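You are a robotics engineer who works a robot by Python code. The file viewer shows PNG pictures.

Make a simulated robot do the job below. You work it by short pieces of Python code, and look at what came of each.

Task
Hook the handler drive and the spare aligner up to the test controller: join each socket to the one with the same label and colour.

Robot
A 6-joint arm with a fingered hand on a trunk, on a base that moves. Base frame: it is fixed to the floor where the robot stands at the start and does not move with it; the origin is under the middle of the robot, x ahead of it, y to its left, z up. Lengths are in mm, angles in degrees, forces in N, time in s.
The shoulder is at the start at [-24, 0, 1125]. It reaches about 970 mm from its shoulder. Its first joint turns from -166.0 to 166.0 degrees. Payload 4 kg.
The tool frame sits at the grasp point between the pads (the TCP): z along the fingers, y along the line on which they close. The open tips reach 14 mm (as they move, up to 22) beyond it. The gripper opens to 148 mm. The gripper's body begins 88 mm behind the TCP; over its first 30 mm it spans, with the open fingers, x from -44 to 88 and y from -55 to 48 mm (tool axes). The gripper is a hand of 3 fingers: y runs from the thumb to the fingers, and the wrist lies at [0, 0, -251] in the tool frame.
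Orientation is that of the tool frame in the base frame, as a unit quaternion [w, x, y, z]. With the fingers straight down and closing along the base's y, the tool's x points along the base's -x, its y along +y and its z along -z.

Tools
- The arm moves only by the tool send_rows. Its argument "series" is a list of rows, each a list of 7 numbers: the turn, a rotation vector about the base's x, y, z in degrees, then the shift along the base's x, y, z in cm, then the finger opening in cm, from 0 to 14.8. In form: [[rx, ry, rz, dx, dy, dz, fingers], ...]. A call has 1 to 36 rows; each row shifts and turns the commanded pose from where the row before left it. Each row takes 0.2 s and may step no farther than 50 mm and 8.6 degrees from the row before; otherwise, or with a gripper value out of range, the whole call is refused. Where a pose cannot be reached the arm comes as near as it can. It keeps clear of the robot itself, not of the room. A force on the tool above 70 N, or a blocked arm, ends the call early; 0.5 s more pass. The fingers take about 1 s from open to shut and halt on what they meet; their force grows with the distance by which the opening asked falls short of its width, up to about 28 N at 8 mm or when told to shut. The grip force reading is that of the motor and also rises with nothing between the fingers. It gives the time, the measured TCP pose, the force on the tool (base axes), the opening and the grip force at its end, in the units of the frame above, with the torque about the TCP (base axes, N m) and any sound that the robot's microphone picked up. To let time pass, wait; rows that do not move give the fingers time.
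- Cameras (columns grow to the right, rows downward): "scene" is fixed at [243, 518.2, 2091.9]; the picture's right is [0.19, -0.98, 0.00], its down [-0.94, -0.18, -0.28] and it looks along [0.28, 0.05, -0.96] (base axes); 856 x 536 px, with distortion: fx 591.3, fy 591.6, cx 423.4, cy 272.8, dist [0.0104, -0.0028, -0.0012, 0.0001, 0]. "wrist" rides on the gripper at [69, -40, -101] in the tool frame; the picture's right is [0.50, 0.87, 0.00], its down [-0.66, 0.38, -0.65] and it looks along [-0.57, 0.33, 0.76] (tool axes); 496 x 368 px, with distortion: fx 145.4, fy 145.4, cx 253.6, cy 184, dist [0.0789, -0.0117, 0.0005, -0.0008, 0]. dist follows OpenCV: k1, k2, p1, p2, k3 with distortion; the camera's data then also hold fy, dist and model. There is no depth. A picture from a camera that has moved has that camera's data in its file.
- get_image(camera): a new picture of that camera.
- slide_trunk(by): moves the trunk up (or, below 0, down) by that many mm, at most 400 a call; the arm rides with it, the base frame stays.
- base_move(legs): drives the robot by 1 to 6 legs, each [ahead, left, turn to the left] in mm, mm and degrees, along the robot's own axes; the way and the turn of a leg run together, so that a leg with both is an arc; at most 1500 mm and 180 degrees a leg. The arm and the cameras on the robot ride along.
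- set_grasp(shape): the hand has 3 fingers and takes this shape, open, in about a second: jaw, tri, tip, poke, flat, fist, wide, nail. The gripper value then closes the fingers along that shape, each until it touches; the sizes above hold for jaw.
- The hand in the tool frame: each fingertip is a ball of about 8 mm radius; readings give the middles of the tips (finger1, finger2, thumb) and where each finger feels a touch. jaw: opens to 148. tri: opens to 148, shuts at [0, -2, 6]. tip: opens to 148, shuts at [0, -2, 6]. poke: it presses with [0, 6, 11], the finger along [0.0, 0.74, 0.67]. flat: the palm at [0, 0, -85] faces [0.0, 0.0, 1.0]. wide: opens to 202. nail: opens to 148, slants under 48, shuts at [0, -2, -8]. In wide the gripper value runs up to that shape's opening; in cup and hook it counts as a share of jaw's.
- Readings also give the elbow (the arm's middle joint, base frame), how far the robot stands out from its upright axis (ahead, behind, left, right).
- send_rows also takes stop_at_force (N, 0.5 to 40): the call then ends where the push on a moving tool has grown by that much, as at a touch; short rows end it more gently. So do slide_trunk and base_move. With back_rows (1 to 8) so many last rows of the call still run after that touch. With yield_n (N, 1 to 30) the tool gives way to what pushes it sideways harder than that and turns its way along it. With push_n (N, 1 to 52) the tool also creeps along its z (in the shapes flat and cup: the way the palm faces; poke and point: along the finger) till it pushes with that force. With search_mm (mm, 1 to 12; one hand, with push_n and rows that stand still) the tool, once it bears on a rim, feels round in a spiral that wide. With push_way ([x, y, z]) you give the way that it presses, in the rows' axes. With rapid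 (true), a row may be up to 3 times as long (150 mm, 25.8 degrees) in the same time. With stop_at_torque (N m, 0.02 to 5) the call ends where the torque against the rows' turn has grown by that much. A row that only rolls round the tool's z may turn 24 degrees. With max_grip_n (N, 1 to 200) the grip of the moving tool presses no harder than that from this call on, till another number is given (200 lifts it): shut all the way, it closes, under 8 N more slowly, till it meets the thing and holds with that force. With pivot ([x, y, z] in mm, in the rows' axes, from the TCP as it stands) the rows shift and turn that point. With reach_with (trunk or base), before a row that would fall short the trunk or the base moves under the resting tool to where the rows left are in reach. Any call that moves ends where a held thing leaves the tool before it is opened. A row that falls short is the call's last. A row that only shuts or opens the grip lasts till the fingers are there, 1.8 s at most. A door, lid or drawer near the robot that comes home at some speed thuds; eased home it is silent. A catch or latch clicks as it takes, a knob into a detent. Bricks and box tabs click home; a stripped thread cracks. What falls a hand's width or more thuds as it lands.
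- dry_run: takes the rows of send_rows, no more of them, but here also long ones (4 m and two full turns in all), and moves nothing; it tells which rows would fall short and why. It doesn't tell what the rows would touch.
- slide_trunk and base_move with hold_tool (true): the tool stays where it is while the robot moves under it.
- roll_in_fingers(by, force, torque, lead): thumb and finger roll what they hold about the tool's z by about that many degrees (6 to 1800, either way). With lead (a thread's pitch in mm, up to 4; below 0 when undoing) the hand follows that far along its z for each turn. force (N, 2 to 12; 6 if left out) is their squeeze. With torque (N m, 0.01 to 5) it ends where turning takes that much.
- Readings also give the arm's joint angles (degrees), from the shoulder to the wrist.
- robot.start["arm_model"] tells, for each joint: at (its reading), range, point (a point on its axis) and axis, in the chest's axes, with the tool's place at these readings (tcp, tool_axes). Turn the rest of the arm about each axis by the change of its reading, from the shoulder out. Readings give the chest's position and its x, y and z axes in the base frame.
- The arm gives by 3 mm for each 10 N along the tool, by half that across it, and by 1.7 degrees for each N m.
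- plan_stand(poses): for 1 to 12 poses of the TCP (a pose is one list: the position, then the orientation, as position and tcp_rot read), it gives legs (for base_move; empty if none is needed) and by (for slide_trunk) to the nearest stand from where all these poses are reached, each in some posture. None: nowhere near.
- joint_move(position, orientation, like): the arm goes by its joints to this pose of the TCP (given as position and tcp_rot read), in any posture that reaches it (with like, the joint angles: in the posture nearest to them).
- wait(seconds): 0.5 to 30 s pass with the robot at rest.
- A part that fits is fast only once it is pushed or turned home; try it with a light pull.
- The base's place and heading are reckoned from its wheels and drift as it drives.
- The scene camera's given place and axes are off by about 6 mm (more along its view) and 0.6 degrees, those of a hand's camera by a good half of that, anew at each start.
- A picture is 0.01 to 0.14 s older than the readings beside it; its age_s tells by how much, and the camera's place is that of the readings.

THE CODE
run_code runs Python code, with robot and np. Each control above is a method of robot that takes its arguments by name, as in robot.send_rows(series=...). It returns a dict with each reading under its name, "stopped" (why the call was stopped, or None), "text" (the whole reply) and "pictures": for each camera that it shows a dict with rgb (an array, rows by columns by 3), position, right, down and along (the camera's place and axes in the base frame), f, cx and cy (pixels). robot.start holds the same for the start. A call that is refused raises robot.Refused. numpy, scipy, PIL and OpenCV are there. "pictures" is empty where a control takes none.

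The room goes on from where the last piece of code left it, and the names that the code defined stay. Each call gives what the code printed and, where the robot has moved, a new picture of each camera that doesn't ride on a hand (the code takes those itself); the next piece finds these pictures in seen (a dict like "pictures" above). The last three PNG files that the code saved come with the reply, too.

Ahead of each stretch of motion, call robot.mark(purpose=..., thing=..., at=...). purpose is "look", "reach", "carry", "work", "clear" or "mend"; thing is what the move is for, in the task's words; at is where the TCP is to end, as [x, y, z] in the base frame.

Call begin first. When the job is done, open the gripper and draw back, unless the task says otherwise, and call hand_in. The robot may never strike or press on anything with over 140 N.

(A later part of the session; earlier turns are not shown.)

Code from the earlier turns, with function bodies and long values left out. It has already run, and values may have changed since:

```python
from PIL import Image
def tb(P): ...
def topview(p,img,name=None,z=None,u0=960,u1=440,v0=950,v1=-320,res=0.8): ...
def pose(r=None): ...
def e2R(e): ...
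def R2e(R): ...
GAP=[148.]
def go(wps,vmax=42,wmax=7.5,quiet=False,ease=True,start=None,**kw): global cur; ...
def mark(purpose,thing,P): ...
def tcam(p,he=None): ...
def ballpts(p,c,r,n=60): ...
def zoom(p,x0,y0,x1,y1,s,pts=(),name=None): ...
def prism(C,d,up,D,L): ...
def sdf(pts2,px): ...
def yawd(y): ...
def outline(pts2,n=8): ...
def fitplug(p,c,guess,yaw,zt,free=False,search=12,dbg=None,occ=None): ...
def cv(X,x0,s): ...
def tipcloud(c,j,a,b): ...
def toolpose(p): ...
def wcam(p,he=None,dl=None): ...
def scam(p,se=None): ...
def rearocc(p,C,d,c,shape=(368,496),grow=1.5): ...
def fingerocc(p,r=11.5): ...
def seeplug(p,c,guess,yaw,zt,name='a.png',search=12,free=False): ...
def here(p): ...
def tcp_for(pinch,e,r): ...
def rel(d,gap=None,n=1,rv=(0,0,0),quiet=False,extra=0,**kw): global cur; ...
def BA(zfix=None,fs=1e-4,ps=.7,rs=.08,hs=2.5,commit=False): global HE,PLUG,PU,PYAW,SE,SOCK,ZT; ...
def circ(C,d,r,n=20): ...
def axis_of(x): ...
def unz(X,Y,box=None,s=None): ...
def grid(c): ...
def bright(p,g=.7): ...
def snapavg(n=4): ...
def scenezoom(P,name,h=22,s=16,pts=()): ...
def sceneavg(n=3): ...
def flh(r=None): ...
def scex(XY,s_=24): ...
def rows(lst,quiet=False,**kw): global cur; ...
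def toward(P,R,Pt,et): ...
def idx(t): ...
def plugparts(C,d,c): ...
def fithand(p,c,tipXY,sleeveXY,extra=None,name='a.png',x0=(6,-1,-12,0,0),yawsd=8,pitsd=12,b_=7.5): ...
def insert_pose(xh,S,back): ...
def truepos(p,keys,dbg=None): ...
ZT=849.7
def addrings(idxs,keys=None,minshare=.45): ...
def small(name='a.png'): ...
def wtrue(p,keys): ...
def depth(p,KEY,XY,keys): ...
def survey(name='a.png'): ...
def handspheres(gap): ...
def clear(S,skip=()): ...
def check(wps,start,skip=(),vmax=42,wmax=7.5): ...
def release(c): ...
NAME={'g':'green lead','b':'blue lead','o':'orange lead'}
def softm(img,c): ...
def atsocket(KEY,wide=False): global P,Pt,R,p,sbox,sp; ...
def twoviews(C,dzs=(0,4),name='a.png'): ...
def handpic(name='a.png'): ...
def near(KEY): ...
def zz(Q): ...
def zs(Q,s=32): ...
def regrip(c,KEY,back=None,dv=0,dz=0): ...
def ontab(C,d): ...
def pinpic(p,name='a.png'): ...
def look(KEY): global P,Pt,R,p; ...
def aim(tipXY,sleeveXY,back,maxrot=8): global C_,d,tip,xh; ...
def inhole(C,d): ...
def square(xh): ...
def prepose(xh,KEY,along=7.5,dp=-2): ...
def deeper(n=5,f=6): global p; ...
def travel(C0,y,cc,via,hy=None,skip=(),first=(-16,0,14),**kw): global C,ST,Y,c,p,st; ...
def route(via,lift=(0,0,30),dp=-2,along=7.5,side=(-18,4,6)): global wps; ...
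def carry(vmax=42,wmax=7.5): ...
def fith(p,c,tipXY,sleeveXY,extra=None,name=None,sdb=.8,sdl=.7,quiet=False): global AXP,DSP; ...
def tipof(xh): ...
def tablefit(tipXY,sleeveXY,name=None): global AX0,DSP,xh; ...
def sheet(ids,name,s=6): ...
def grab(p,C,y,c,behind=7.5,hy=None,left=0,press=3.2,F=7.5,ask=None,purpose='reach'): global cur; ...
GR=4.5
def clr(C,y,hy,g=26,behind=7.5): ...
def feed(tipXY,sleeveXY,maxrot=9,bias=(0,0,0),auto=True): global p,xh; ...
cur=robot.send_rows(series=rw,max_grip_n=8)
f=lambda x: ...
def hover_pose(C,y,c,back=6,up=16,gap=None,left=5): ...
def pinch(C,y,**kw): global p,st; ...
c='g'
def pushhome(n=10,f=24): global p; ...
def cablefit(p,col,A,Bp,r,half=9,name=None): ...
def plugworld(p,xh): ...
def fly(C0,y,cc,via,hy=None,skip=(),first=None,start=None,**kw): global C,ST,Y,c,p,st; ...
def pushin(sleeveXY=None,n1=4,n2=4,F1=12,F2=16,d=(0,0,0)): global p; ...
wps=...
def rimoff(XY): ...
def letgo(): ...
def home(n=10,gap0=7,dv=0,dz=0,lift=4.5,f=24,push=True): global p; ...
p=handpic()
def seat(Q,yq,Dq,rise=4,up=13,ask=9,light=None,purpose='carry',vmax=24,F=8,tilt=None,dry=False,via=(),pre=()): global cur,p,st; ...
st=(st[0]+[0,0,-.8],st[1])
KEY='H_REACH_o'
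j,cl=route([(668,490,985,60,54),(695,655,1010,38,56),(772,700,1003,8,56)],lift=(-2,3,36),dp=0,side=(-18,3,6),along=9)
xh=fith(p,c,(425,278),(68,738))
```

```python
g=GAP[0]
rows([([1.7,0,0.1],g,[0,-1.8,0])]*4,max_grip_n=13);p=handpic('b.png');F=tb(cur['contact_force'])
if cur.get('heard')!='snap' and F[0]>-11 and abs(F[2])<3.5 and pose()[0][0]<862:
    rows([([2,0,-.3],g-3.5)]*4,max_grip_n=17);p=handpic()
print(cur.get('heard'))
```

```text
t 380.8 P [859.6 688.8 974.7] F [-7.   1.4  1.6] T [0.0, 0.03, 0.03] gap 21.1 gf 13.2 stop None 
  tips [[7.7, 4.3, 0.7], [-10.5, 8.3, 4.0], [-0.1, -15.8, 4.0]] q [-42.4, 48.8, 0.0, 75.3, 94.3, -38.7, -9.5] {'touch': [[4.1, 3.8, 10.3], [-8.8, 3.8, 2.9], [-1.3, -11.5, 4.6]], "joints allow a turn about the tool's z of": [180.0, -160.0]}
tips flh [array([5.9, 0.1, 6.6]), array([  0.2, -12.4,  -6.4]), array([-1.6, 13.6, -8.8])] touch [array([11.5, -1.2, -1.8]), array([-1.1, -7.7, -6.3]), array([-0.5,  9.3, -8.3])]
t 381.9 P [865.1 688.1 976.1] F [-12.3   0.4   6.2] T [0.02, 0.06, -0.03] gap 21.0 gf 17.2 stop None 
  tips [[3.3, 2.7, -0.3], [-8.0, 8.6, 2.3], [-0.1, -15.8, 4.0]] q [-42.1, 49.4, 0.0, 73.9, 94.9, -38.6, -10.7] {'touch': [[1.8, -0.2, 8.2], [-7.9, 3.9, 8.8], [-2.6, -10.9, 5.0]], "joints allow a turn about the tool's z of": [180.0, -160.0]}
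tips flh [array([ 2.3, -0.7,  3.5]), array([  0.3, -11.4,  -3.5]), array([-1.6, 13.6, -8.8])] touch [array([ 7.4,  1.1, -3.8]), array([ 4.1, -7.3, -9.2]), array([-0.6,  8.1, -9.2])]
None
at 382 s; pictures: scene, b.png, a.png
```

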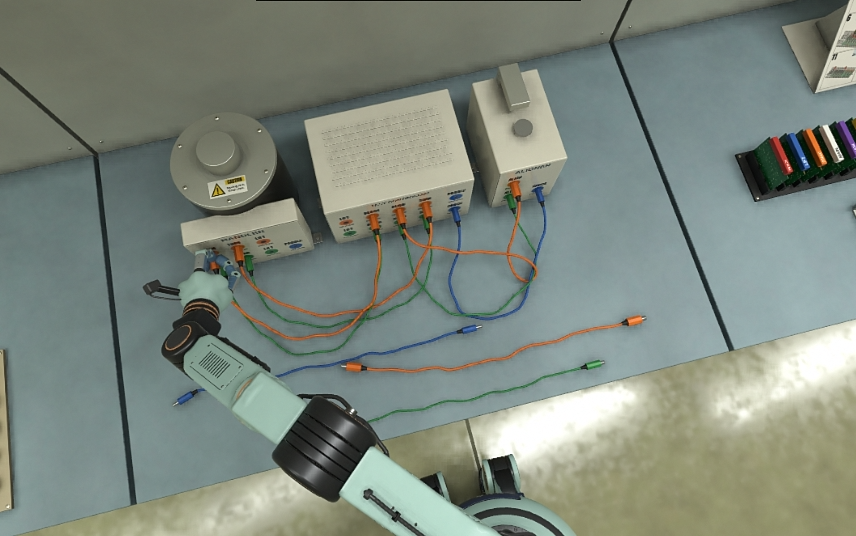

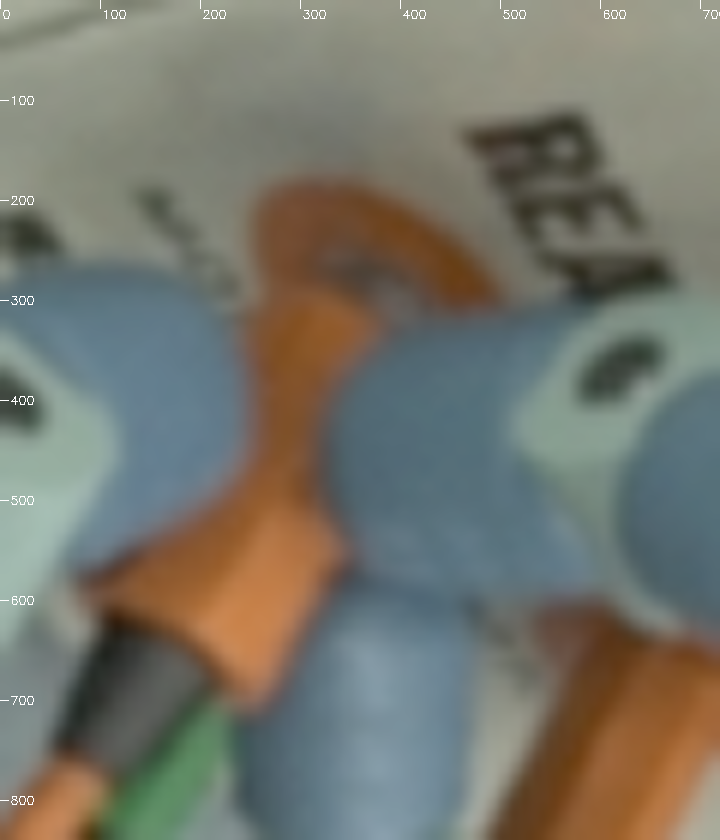

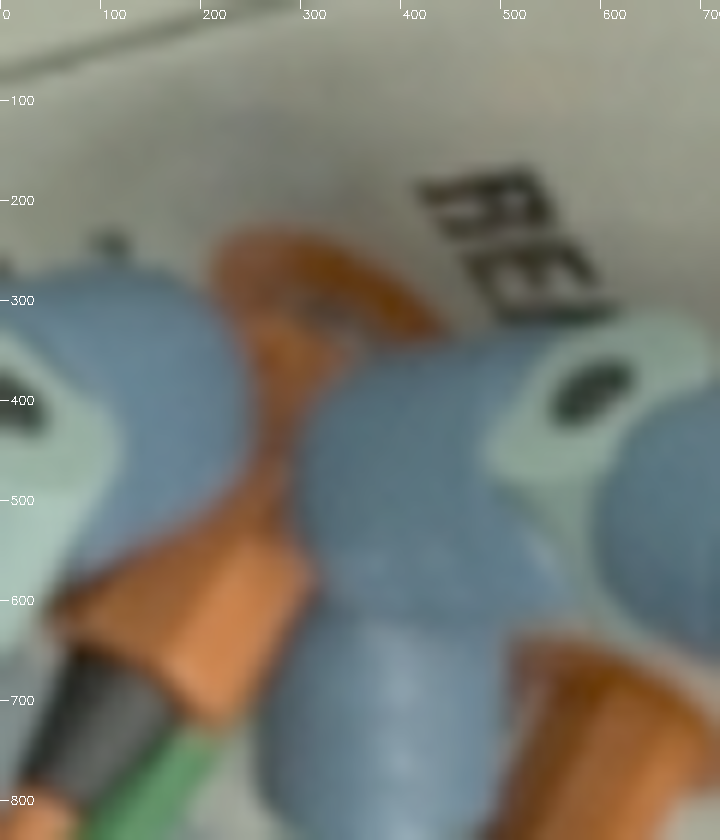

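```python
print(depth(p,KEY,(45,795),[KEY]))
home(gap0=5.5,dv=1.3,lift=3.6,push=False)
print(depth(p,KEY,(320,515),[KEY]))
F=tb(cur['contact_force'])
if F[0]>-6 and abs(F[2])<3.5 and cur['finger_gap']<14: pushhome(8,22)
```

```text
(np.float64(3.9), array([ 0.9, -0.6]))
regrip [-16.8   1.5  -8.7] [-0.  -6.7  2.7] [0. 0. 0.]
t 385.5 P [840.1 688.6 965.7] F [-2.9  0.1  0.4] T [0.04, -0.02, 0.05] gap 6.1 gf 11.5 stop None 
  tips [[16.4, 9.7, 5.6], [-7.1, 4.3, 5.6], [0.1, -7.2, 6.2]] q [-43.9, 48.0, 0.0, 84.4, 74.5, -42.3, 10.3] {'touch': [[12.9, 8.5, 9.1], [-1.9, 2.6, 5.0], [2.2, -2.0, 5.9]], "joints allow a turn about the tool's z of": [160.0, -180.0]}
tips flh [array([15.9, -0.2, 11.8]), array([ 2.1, -7.3, -6.6]), array([ 2.8,  6.3, -6.5])] touch [array([16.5, -0.9,  6.8]), array([ 3.8, -3.2, -3.3]), array([ 5.3,  2.8, -2.8])]
(np.float64(2.0), array([ 0.2, -0.2]))
t 387.9 P [845.  690.2 966.2] F [-7.7  2.1  0. ] T [0.01, -0.08, 0.06] gap 6.7 gf 12.1 stop stopped in row 8: the force on the tool changed by as much as was asked; the commanded pose now lies on the row's line, as far along as the tool got 
  tips [[16.4, 10.1, 4.9], [-6.1, 2.1, 4.1], [0.1, -7.2, 6.2]] q [-43.6, 48.5, 0.0, 83.3, 74.8, -41.7, 9.3] {'touch': [[14.0, 7.9, 11.2], [-2.8, 4.0, 12.5], [2.5, -3.0, 6.2]], "joints allow a turn about the tool's z of": [160.0, -180.0], 'heard': 'snap', 'stopped in row 8': "the force on the tool changed by as much as was asked; the commanded pose now lies on the row's line, as far along as the tool got"}
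tips flh [array([15.5, -0.5, 12.4]), array([ 0.7, -4.9, -5.8]), array([ 2.8,  6.3, -6.5])] touch [array([18.6,  0.2,  6.1]), array([ 9.7, -4.9, -7.9]), array([ 5.4,  3.8, -3.2])]
HOME H_REACH_o 14
at 388 s; pictures: scene, b.png, a.png
```

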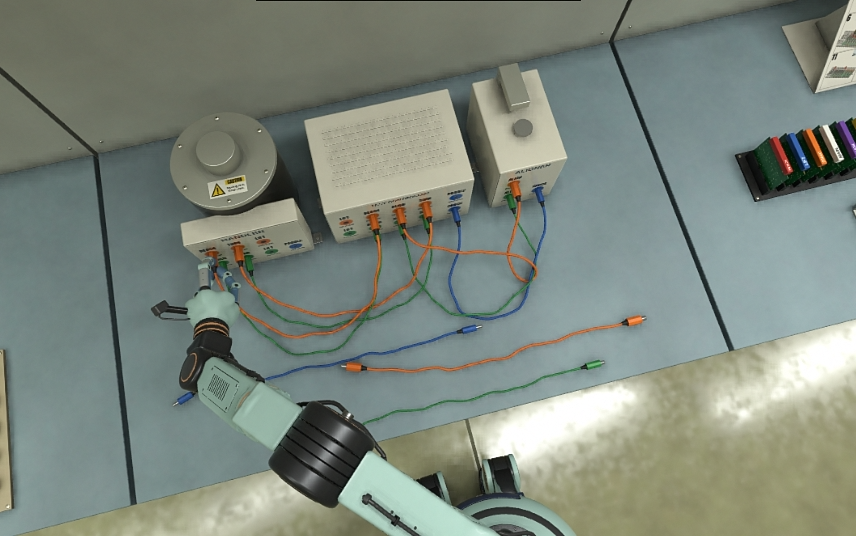

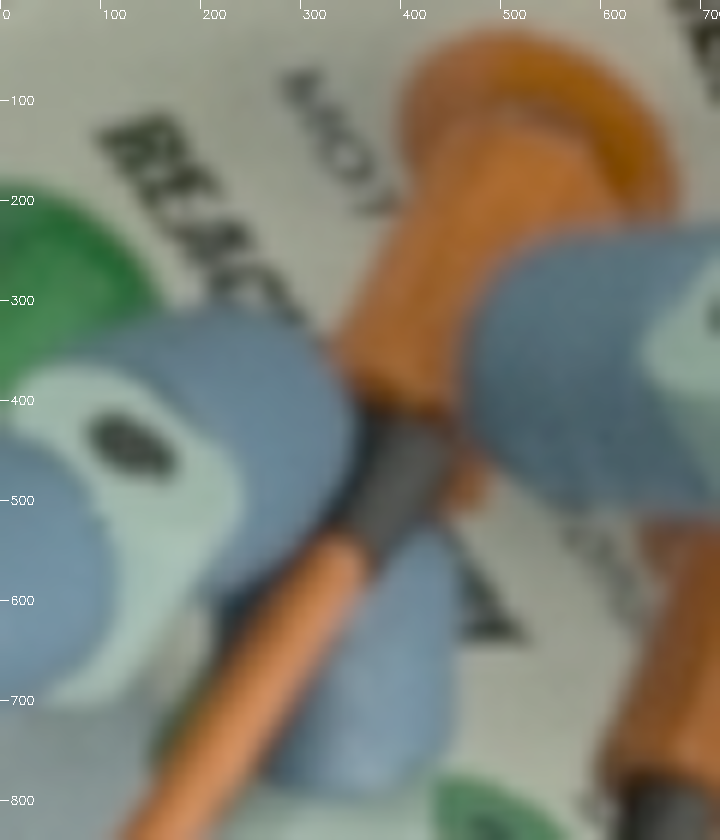

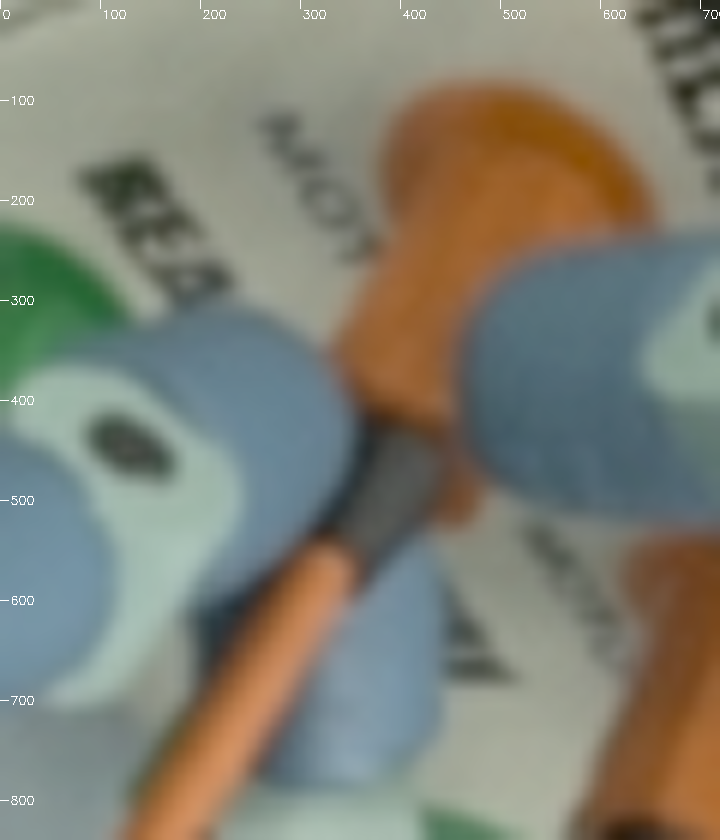

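```python
print(depth(p,KEY,(340,552),[KEY]))
s=survey('a.png');sc=scam(s);C0,y0,_,rms=fitplug(sc,'b',(630,218),-90,ZT);print(C0,y0,rms)
GT=46
travel(C0[:2],y0,'b',[(760,600,1020,-22,56),(660,340,965,-72,50)],hy=y0-2,first=(-16,0,20),gap=26)
w=wcam(p);o=topview(w,w['rgb'],'b.png',z=ZT+3,u0=720,u1=520,v0=330,v1=110,res=.25)
print(cablefit(w,'o',(558,170),(558,260),3,half=12).round(1)[::2])
```

```text
(np.float64(-1.4), array([-1.5,  1.1]))
[630.1 218.5 855.7] -89.36977858638679 0.10375838028396216
18 rows; joint step,err,min q5,q 9.0 0.0 38.0 [-17.  36. 117. 118. -56.  43.] {'panel': 23, 'table': 17, 'plugs': 11}
t 392.9 P [631.7 229.1 889.6] F [-0.5 -0.3  0.7] T [0.03, 0.01, -0.02] gap 26.3 gf 0.0 stop None 
  tips [[18.2, 9.7, 5.6], [-17.3, 9.9, 5.8], [0.1, -20.7, 6.4]] q [-16.6, 35.6, 0.0, 116.5, 118.6, -56.1, 42.4] {"joints allow a turn about the tool's z of": [130.0, -210.0]}
plug [629.4 220.6 855.7] -89.4 [] 0.067
[[555.2 170.    6.2]
 [556.8 180.    6.4]
 [558.2 190.    6.3]
 [559.1 200.    6.3]
 [559.  210.    6.1]
 [558.7 220.    6.3]
 [558.9 230.    6.2]
 [558.8 240.    6.1]]
at 393 s; pictures: scene, a.png, w.png, b.png
```

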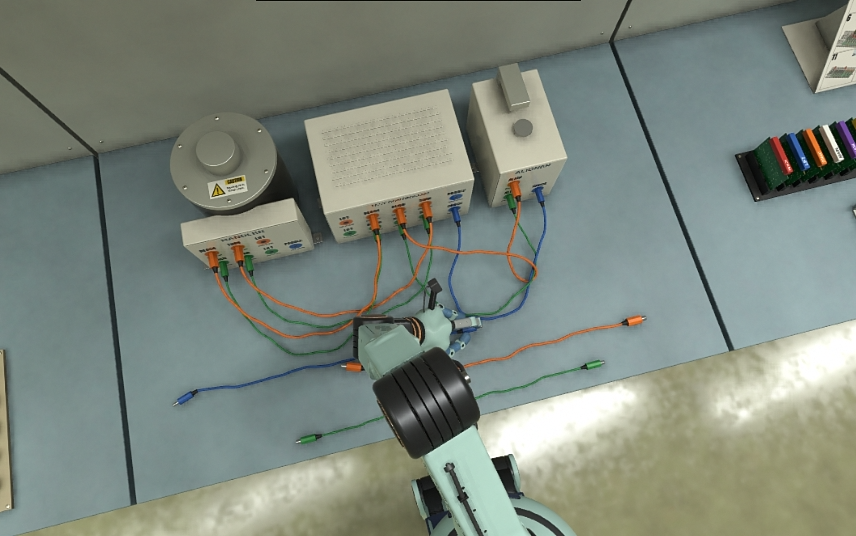

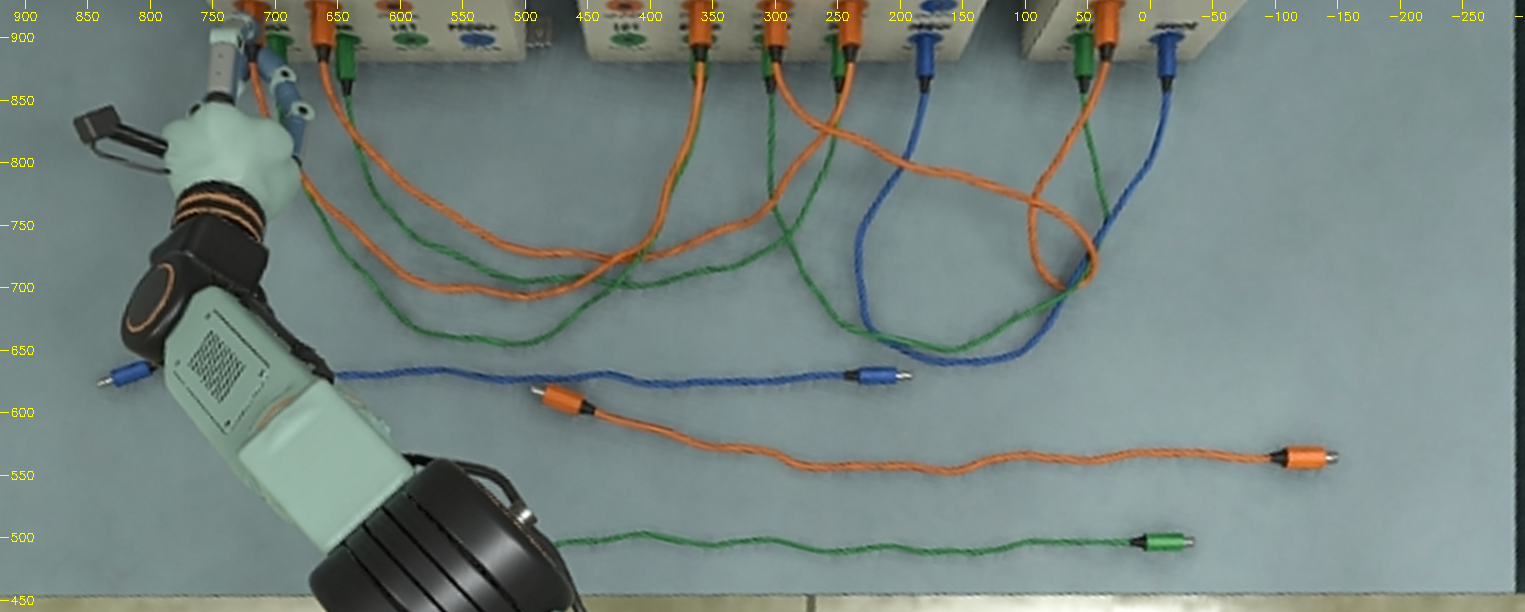

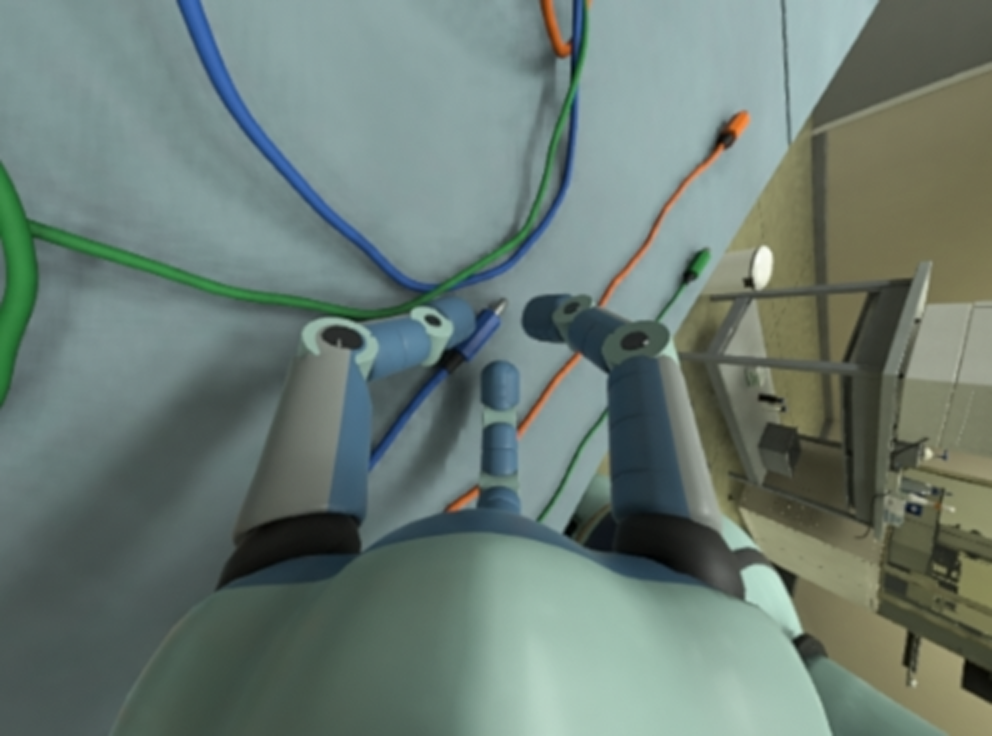

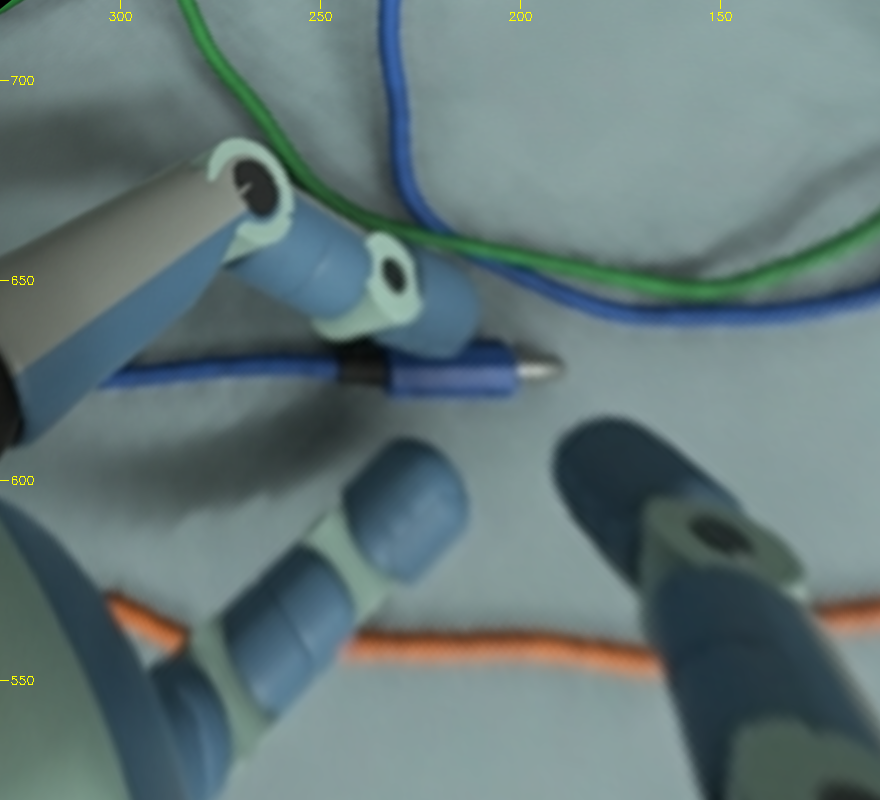

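```python
KEY='C_PADDLE_b';GAP[0]=22;GT=45
pinch(np.array([629.5,219.0,855.7]),-89.5,hy=-87,ask=14.5,press=3.0,F=8,behind=6.5)
Image.open('a.png').save('b.png')
if tb(cur['contact_force'])[2]<12:
    e1=(-97,46,GR);T=np.array([594.,219,st[0][2]+.8]);mark('carry',NAME[c],T)
    go([(T,e1,GAP[0])],16,6,start=st);st=(T,e2R(e1));flh();p=handpic()
```

```text
t 394.4 P [630.4 226.9 866.6] F [ 2.3 -0.1 11.8] T [-0.08, -0.13, 0.02] gap 19.2 gf 8.2 stop None 
  tips [[5.8, 3.9, 1.6], [-9.7, 7.4, 4.5], [0.6, -13.6, 3.8]] q [-16.3, 37.5, 0.0, 119.4, 111.4, -51.5, 47.3] {'touch': [[4.3, 5.7, 11.2], [-7.7, 3.1, 4.5], [-4.6, -12.2, 8.5]], "joints allow a turn about the tool's z of": [120.0, -220.0]}
tips flh [array([ 5.5, -0.5,  4.6]), array([  0.8, -11.3,  -6.5]), array([-0.7, 12.1, -7.3])] touch [array([12.9, -2.8, -1.5]), array([ 0.5, -6.5, -6.8]), array([  0.7,   8.3, -13.2])]
t 395.7 P [596.3 221.4 867.1] F [3.1 0.4 7.3] T [-0.06, -0.02, 0.06] gap 18.0 gf 7.9 stop None 
  tips [[5.8, 4.7, 1.4], [-8.9, 7.1, 3.8], [-0.2, -14.6, 4.2]] q [-16.2, 37.5, 0.0, 120.1, 119.0, -54.3, 49.7] {'touch': [[6.2, -1.7, 10.9], [-8.6, 0.3, 4.9], [-1.6, -10.0, 5.2]], "joints allow a turn about the tool's z of": [120.0, -220.0]}
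tips flh [array([ 5.6, -1.2,  5. ]), array([  0.5, -10.6,  -5.6]), array([-1.1, 12.5, -8.5])] touch [array([11.4,  4.6, -3. ]), array([-0.5, -4.6, -8.8]), array([ 0.3,  7.9, -8.2])]
at 396 s; pictures: scene, b.png, a.png
```

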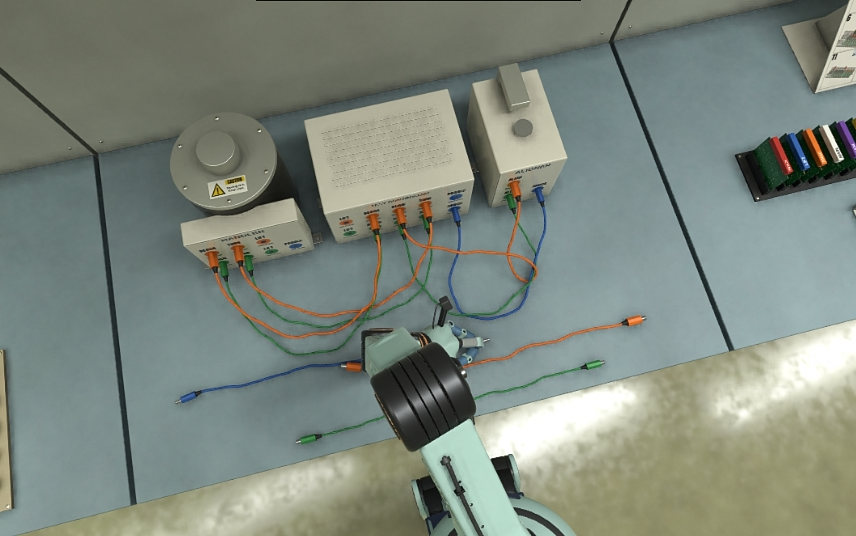

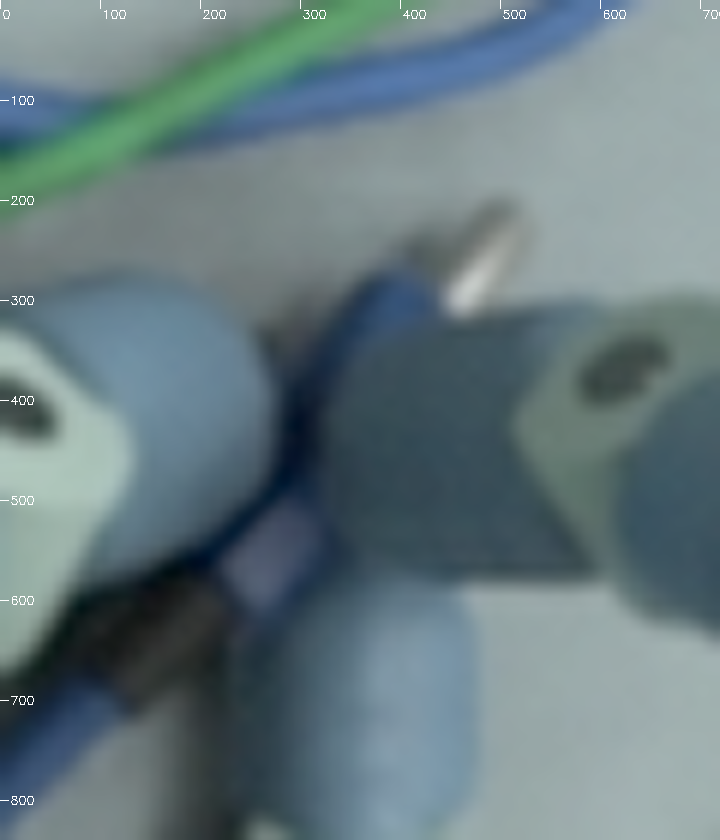

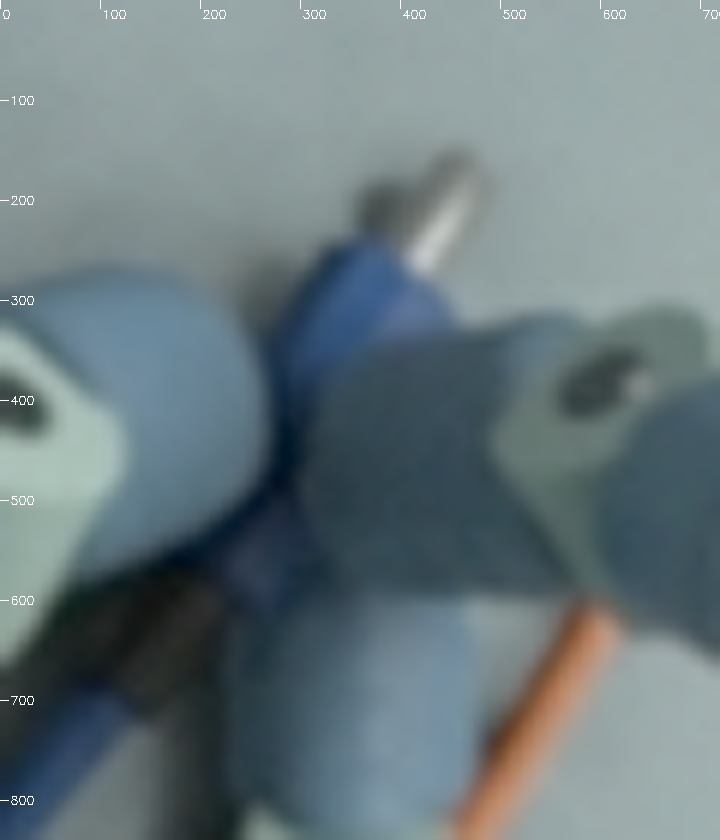

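```python
tablefit((458,184),(112,703),'b.png');print(plugworld(p,xh),here(p)[0],st[0])
w=wcam(p);print(cablefit(w,'o',(558,190),(558,240),3,half=12).round(1)[::2])
xh=np.array([xh[0],.6,xh[2],4,xh[4]])
seat((558.4,213),-102,5.5,rise=4.5,up=16,tilt=49,ask=8,light=14.5,pre=[(0,18),(-.3,18),(1.5,8)])
```

```text
centre [  8.    1.7 -11.4] yaw,pitch [8.4 6.3] dSP 1.4 nose [34.5  5.6 -8.4] axis at pinch [  0.6 -12.2] from rear 7.3 res [-0.2  0.3  0.3 -0.3  0.5 -0.9  0.8  0.5  1.2  0.4  0.2]
(array([598.3, 214.2, 855.1]), array([ 0., -1.,  0.])) [596.3 220.9 867.9] [594.  219.  865.6]
[[558.6 205.    6.2]
 [558.3 215.    6. ]
 [557.7 225.    5.2]]
[557.7 214.9 867.1] [-106.4   49.     4.5] 10 (np.float64(3.0), np.float64(0.0), np.float64(55.0), array([-16.,  38., 121., 126., -59.,  52.])) {'panel': 200, 'table': 4, 'plugs': 146}
t 398.6 P [557.2 217.  869. ] F [-2.9  0.1  5.7] T [-0.06, 0.05, 0.01] gap 15.1 gf 0.0 stop None 
  tips [[10.4, 5.9, 4.8], [-5.2, 9.3, 3.0], [-0.1, -16.2, 5.1]] q [-16.4, 38.6, 0.0, 120.3, 126.7, -58.7, 52.9] {'touch': [[9.1, 3.1, 12.6], [-4.5, 3.9, 5.2], [-4.1, -9.3, 4.9]], "joints allow a turn about the tool's z of": [120.0, -220.0]}
tips flh [array([11. ,  0.1,  6.7]), array([  2.5, -10.7,  -1.7]), array([-0.9, 14. , -9.6])] touch [array([15.7,  1.9, -0.1]), array([ 3. , -5.6, -4.7]), array([-1. ,  6. , -9.5])]
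at 399 s; pictures: scene, b.png, a.png
```

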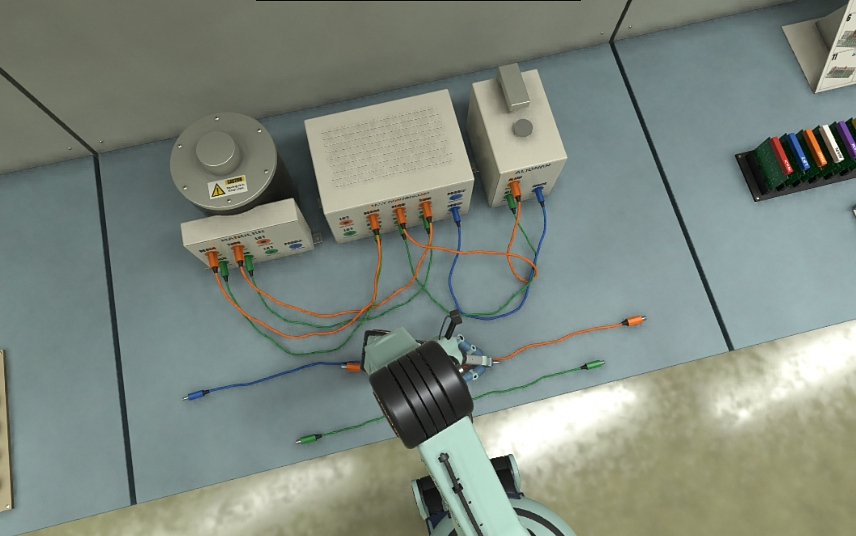

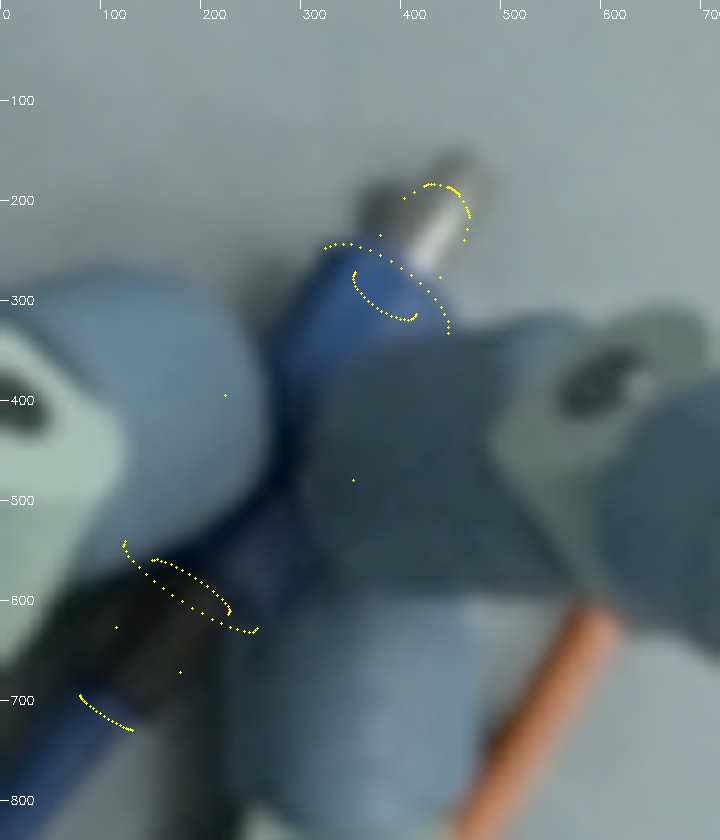

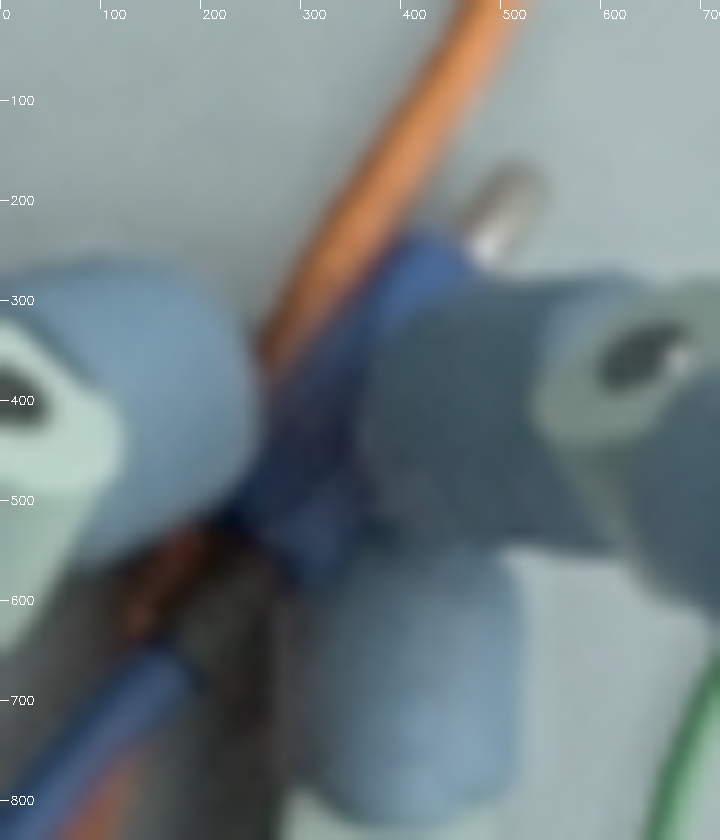

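```python
AX0=np.array([.3,-7.5]);xh=fith(p,c,(516,190),(178,668),sdb=1.2);print(plugworld(p,xh),here(p)[0])
rows([([0,0,0],18.5)],max_grip_n=8);p=handpic('b.png')
rows([([0,0,.3],8.5),([0,0,.3],8.5)],max_grip_n=8);p=handpic()
```

```text
centre [11.5  0.5 -7.1] yaw,pitch [2.7 1. ] dSP 0.0 nose [38.5  1.8 -6.6] axis at pinch [ 0.  -7.3] from rear 3.8 res [-0.   0.  -0.  -0.1 -0.2  0.2  0.3  0.1  0. ]
(array([554.4, 205.6, 861.6]), array([-0.2, -1. , -0. ])) [556.5 216.5 869.4]
t 399.8 P [557.5 217.3 870. ] F [-0.5 -0.1  2.5] T [-0.01, 0.04, -0.01] gap 20.7 gf 0.5 stop None 
  tips [[10.0, 4.0, 3.4], [-13.1, 6.0, 4.9], [-0.3, -18.1, 4.7]] q [-16.4, 38.6, 0.0, 120.3, 126.7, -58.8, 53.0] {'mean force': [-0.63, -1.03, 3.65], 'touch': [[7.8, 0.9, 12.1], [-8.2, 0.3, 2.8], [-2.5, -12.2, 4.0]], "joints allow a turn about the tool's z of": [120.0, -220.0]}
tips flh [array([9.1, 1.5, 6.5]), array([ -1.1, -11.7,  -9.6]), array([ -1.8,  15.5, -10.3])] touch [array([14. ,  3.1, -1.5]), array([-1.9, -4.4, -7.2]), array([-1.8,  9.3, -9. ])]
t 400.9 P [558.5 217.9 868.5] F [-1.8  1.1  5.2] T [-0.13, 0.03, -0.03] gap 19.1 gf 7.9 stop None 
  tips [[9.9, 6.1, 4.3], [-9.4, 6.8, 3.7], [0.2, -16.2, 4.0]] q [-16.5, 38.6, 0.0, 120.3, 126.4, -58.4, 53.0] {'touch': [[9.2, 2.1, 12.0], [-7.4, 1.5, 4.7], [-2.3, -9.9, 3.0]], "joints allow a turn about the tool's z of": [120.0, -220.0]}
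tips flh [array([10.4, -0.3,  6.7]), array([  0.1, -10.6,  -6. ]), array([-1.6, 14.1, -8.7])] touch [array([15. ,  2.8, -0. ]), array([ 0.3, -5. , -7.3]), array([-1.8,  7.4, -7.3])]
at 401 s; pictures: scene, b.png, a.png
```

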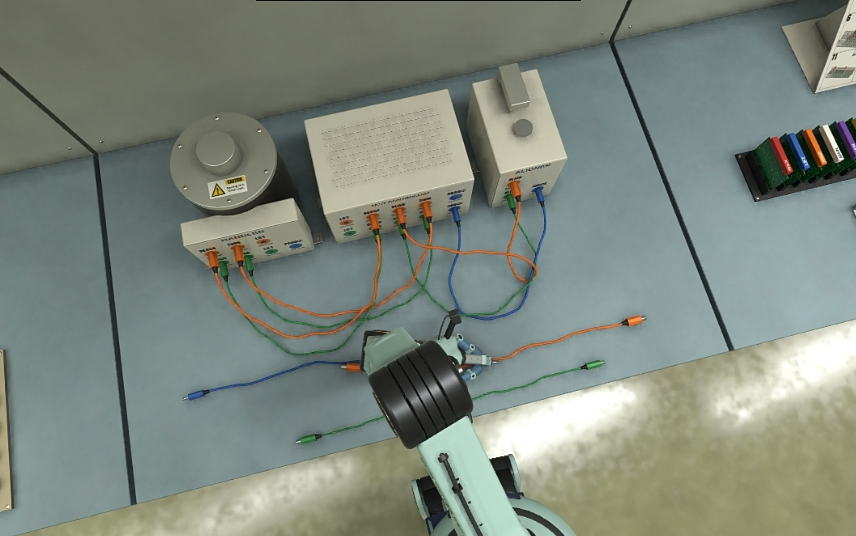

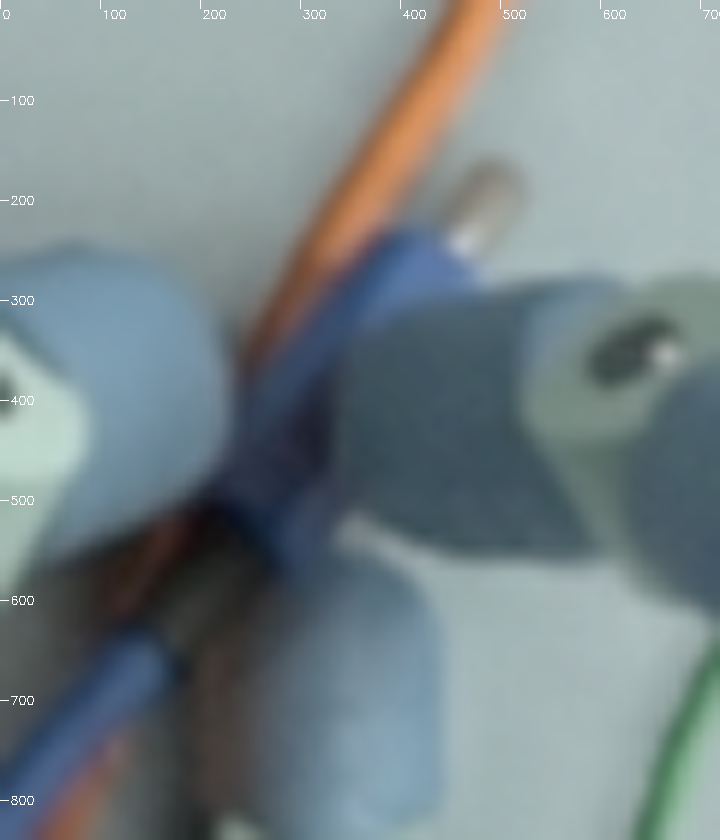

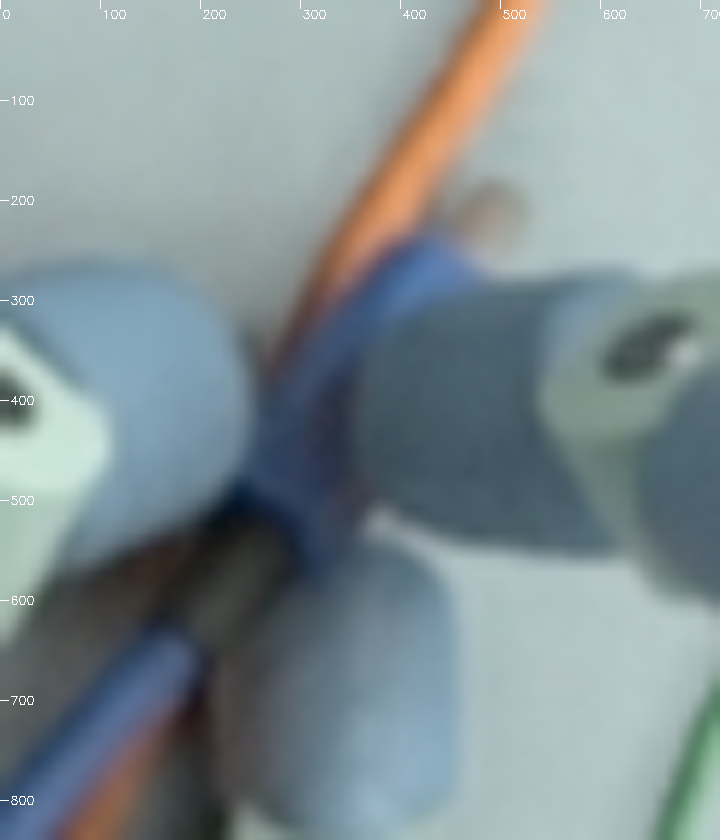

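```python
AX0=np.array([1.3,-6.8]);xh=fith(p,c,(494,215),(180,648),sdb=1.2,name='b.png');print(plugworld(p,xh),here(p)[0])
st=(st[0]+[0,0,.6],st[1]);GAP[0]=8.5
xh=np.array([xh[0]-.5,.5,-8.6,-3,-5.]);DSP=0
j,cl=route([(580,110,935,-92,53),(660,75,1015,-52,60),(765,150,1020,-10,60)],lift=(0,-8,30),dp=0,side=(-20,0,9),along=10)
```

```text
centre [11.5  0.7 -7.8] yaw,pitch [-2.2 -5.6] dSP -0.0 nose [ 38.4  -0.4 -10.5] axis at pinch [ 1.1 -6.7] from rear 3.8 res [ 0.  -0.  -0.  -0.  -0.1  0.1 -0.2 -0.4 -0. ]
(array([556.2, 206.7, 860. ]), array([-0.3, -0.9, -0.2])) [557.9 217.6 868.6]
[836.  189.  977.3] [ 3. 58.  0.]
19 rows; joint step,err,min q5,q 12.0 0.0 35.0 [ 14.  29. 119. -27. -35.  76.] {'panel': 27, 'table': 11, 'plugs': 24}
at 401 s; pictures: b.png
```

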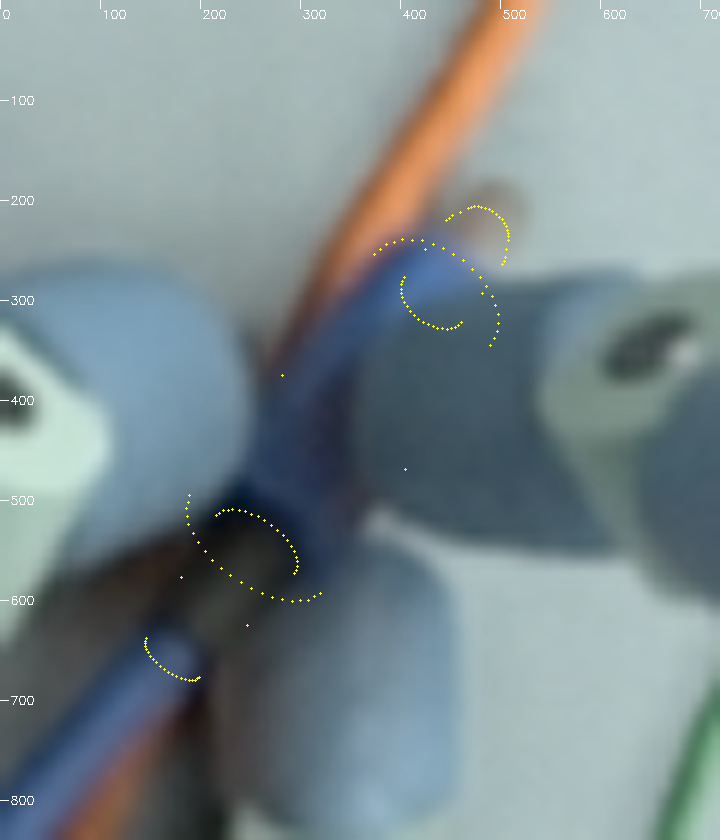

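```python
f=yawd(-106)
rows([(f*.5,18.5),(f*2,18.5),(f*2,18.5),([0,0,0.2],8.5),([0,0,.2],8.5)],max_grip_n=8);st=(st[0]+f*4.5+[0,0,.4],st[1]);p=handpic()
```

```text
t 403.5 P [557.  212.1 867.6] F [-0.8  1.8  5.2] T [-0.09, 0.01, 0.02] gap 17.2 gf 8.5 stop None 
  tips [[9.3, 6.1, 3.9], [-10.6, 7.4, 3.9], [0.7, -14.8, 5.6]] q [-15.8, 38.6, 0.0, 120.8, 125.6, -58.1, 53.3] {'touch': [[8.7, 2.7, 10.3], [-6.0, 2.7, 4.0], [-0.6, -10.1, 2.6]], "joints allow a turn about the tool's z of": [110.0, -220.0]}
tips flh [array([ 9.8, -0.6,  6.5]), array([ -0.2, -11.7,  -6.7]), array([ 0.4, 13.2, -8.8])] touch [array([13.6,  2. ,  0.9]), array([ 0.9, -5.3, -5.5]), array([-1.3,  8.4, -6. ])]
at 404 s; pictures: scene, a.png
```

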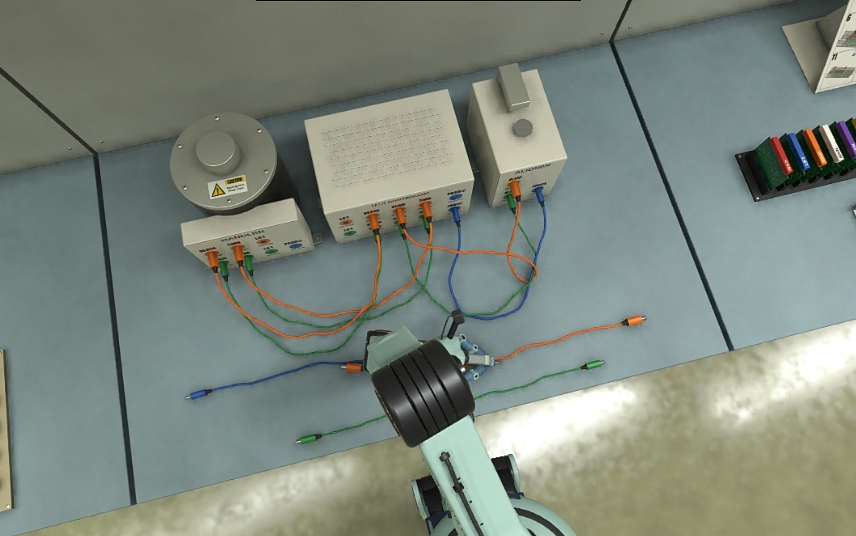

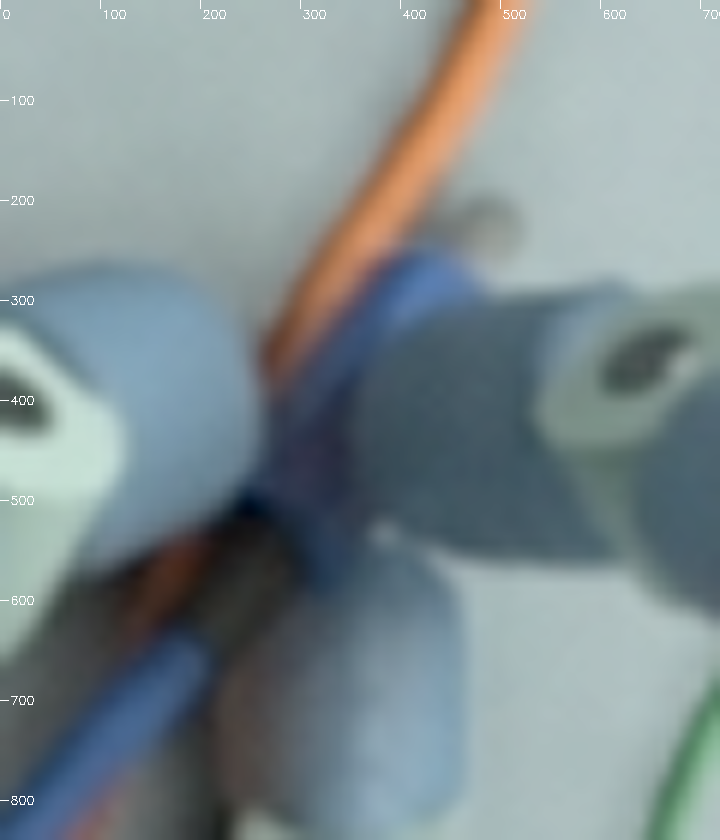

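```python
rows([([0,0,1.5],24),(f*.5+[0,0,.3],24),(f*2.2,24),(f*2.2,24)],max_grip_n=8);st=(st[0]+f*4.9+[0,0,1.8],st[1]);p=handpic()
```

```text
t 404.8 P [554.8 208.5 868.4] F [-0.4 -0.4  1.1] T [-0.03, 0.03, 0.03] gap 23.5 gf 0.0 stop None 
  tips [[11.7, 8.8, 4.5], [-13.3, 8.0, 5.0], [0.0, -17.9, 5.1]] q [-15.4, 38.2, 0.0, 121.5, 125.1, -57.6, 53.5] {'touch': [None, None, [-5.0, -18.5, 14.4]], "joints allow a turn about the tool's z of": [110.0, -220.0]}
tips flh [array([12.3, -1.8,  8.9]), array([ -0.5, -13.6,  -9. ]), array([ -1.3,  15.5, -10.2])] touch [None, None, array([  3.3,  13.5, -19.5])]
at 405 s; pictures: scene, a.png
```

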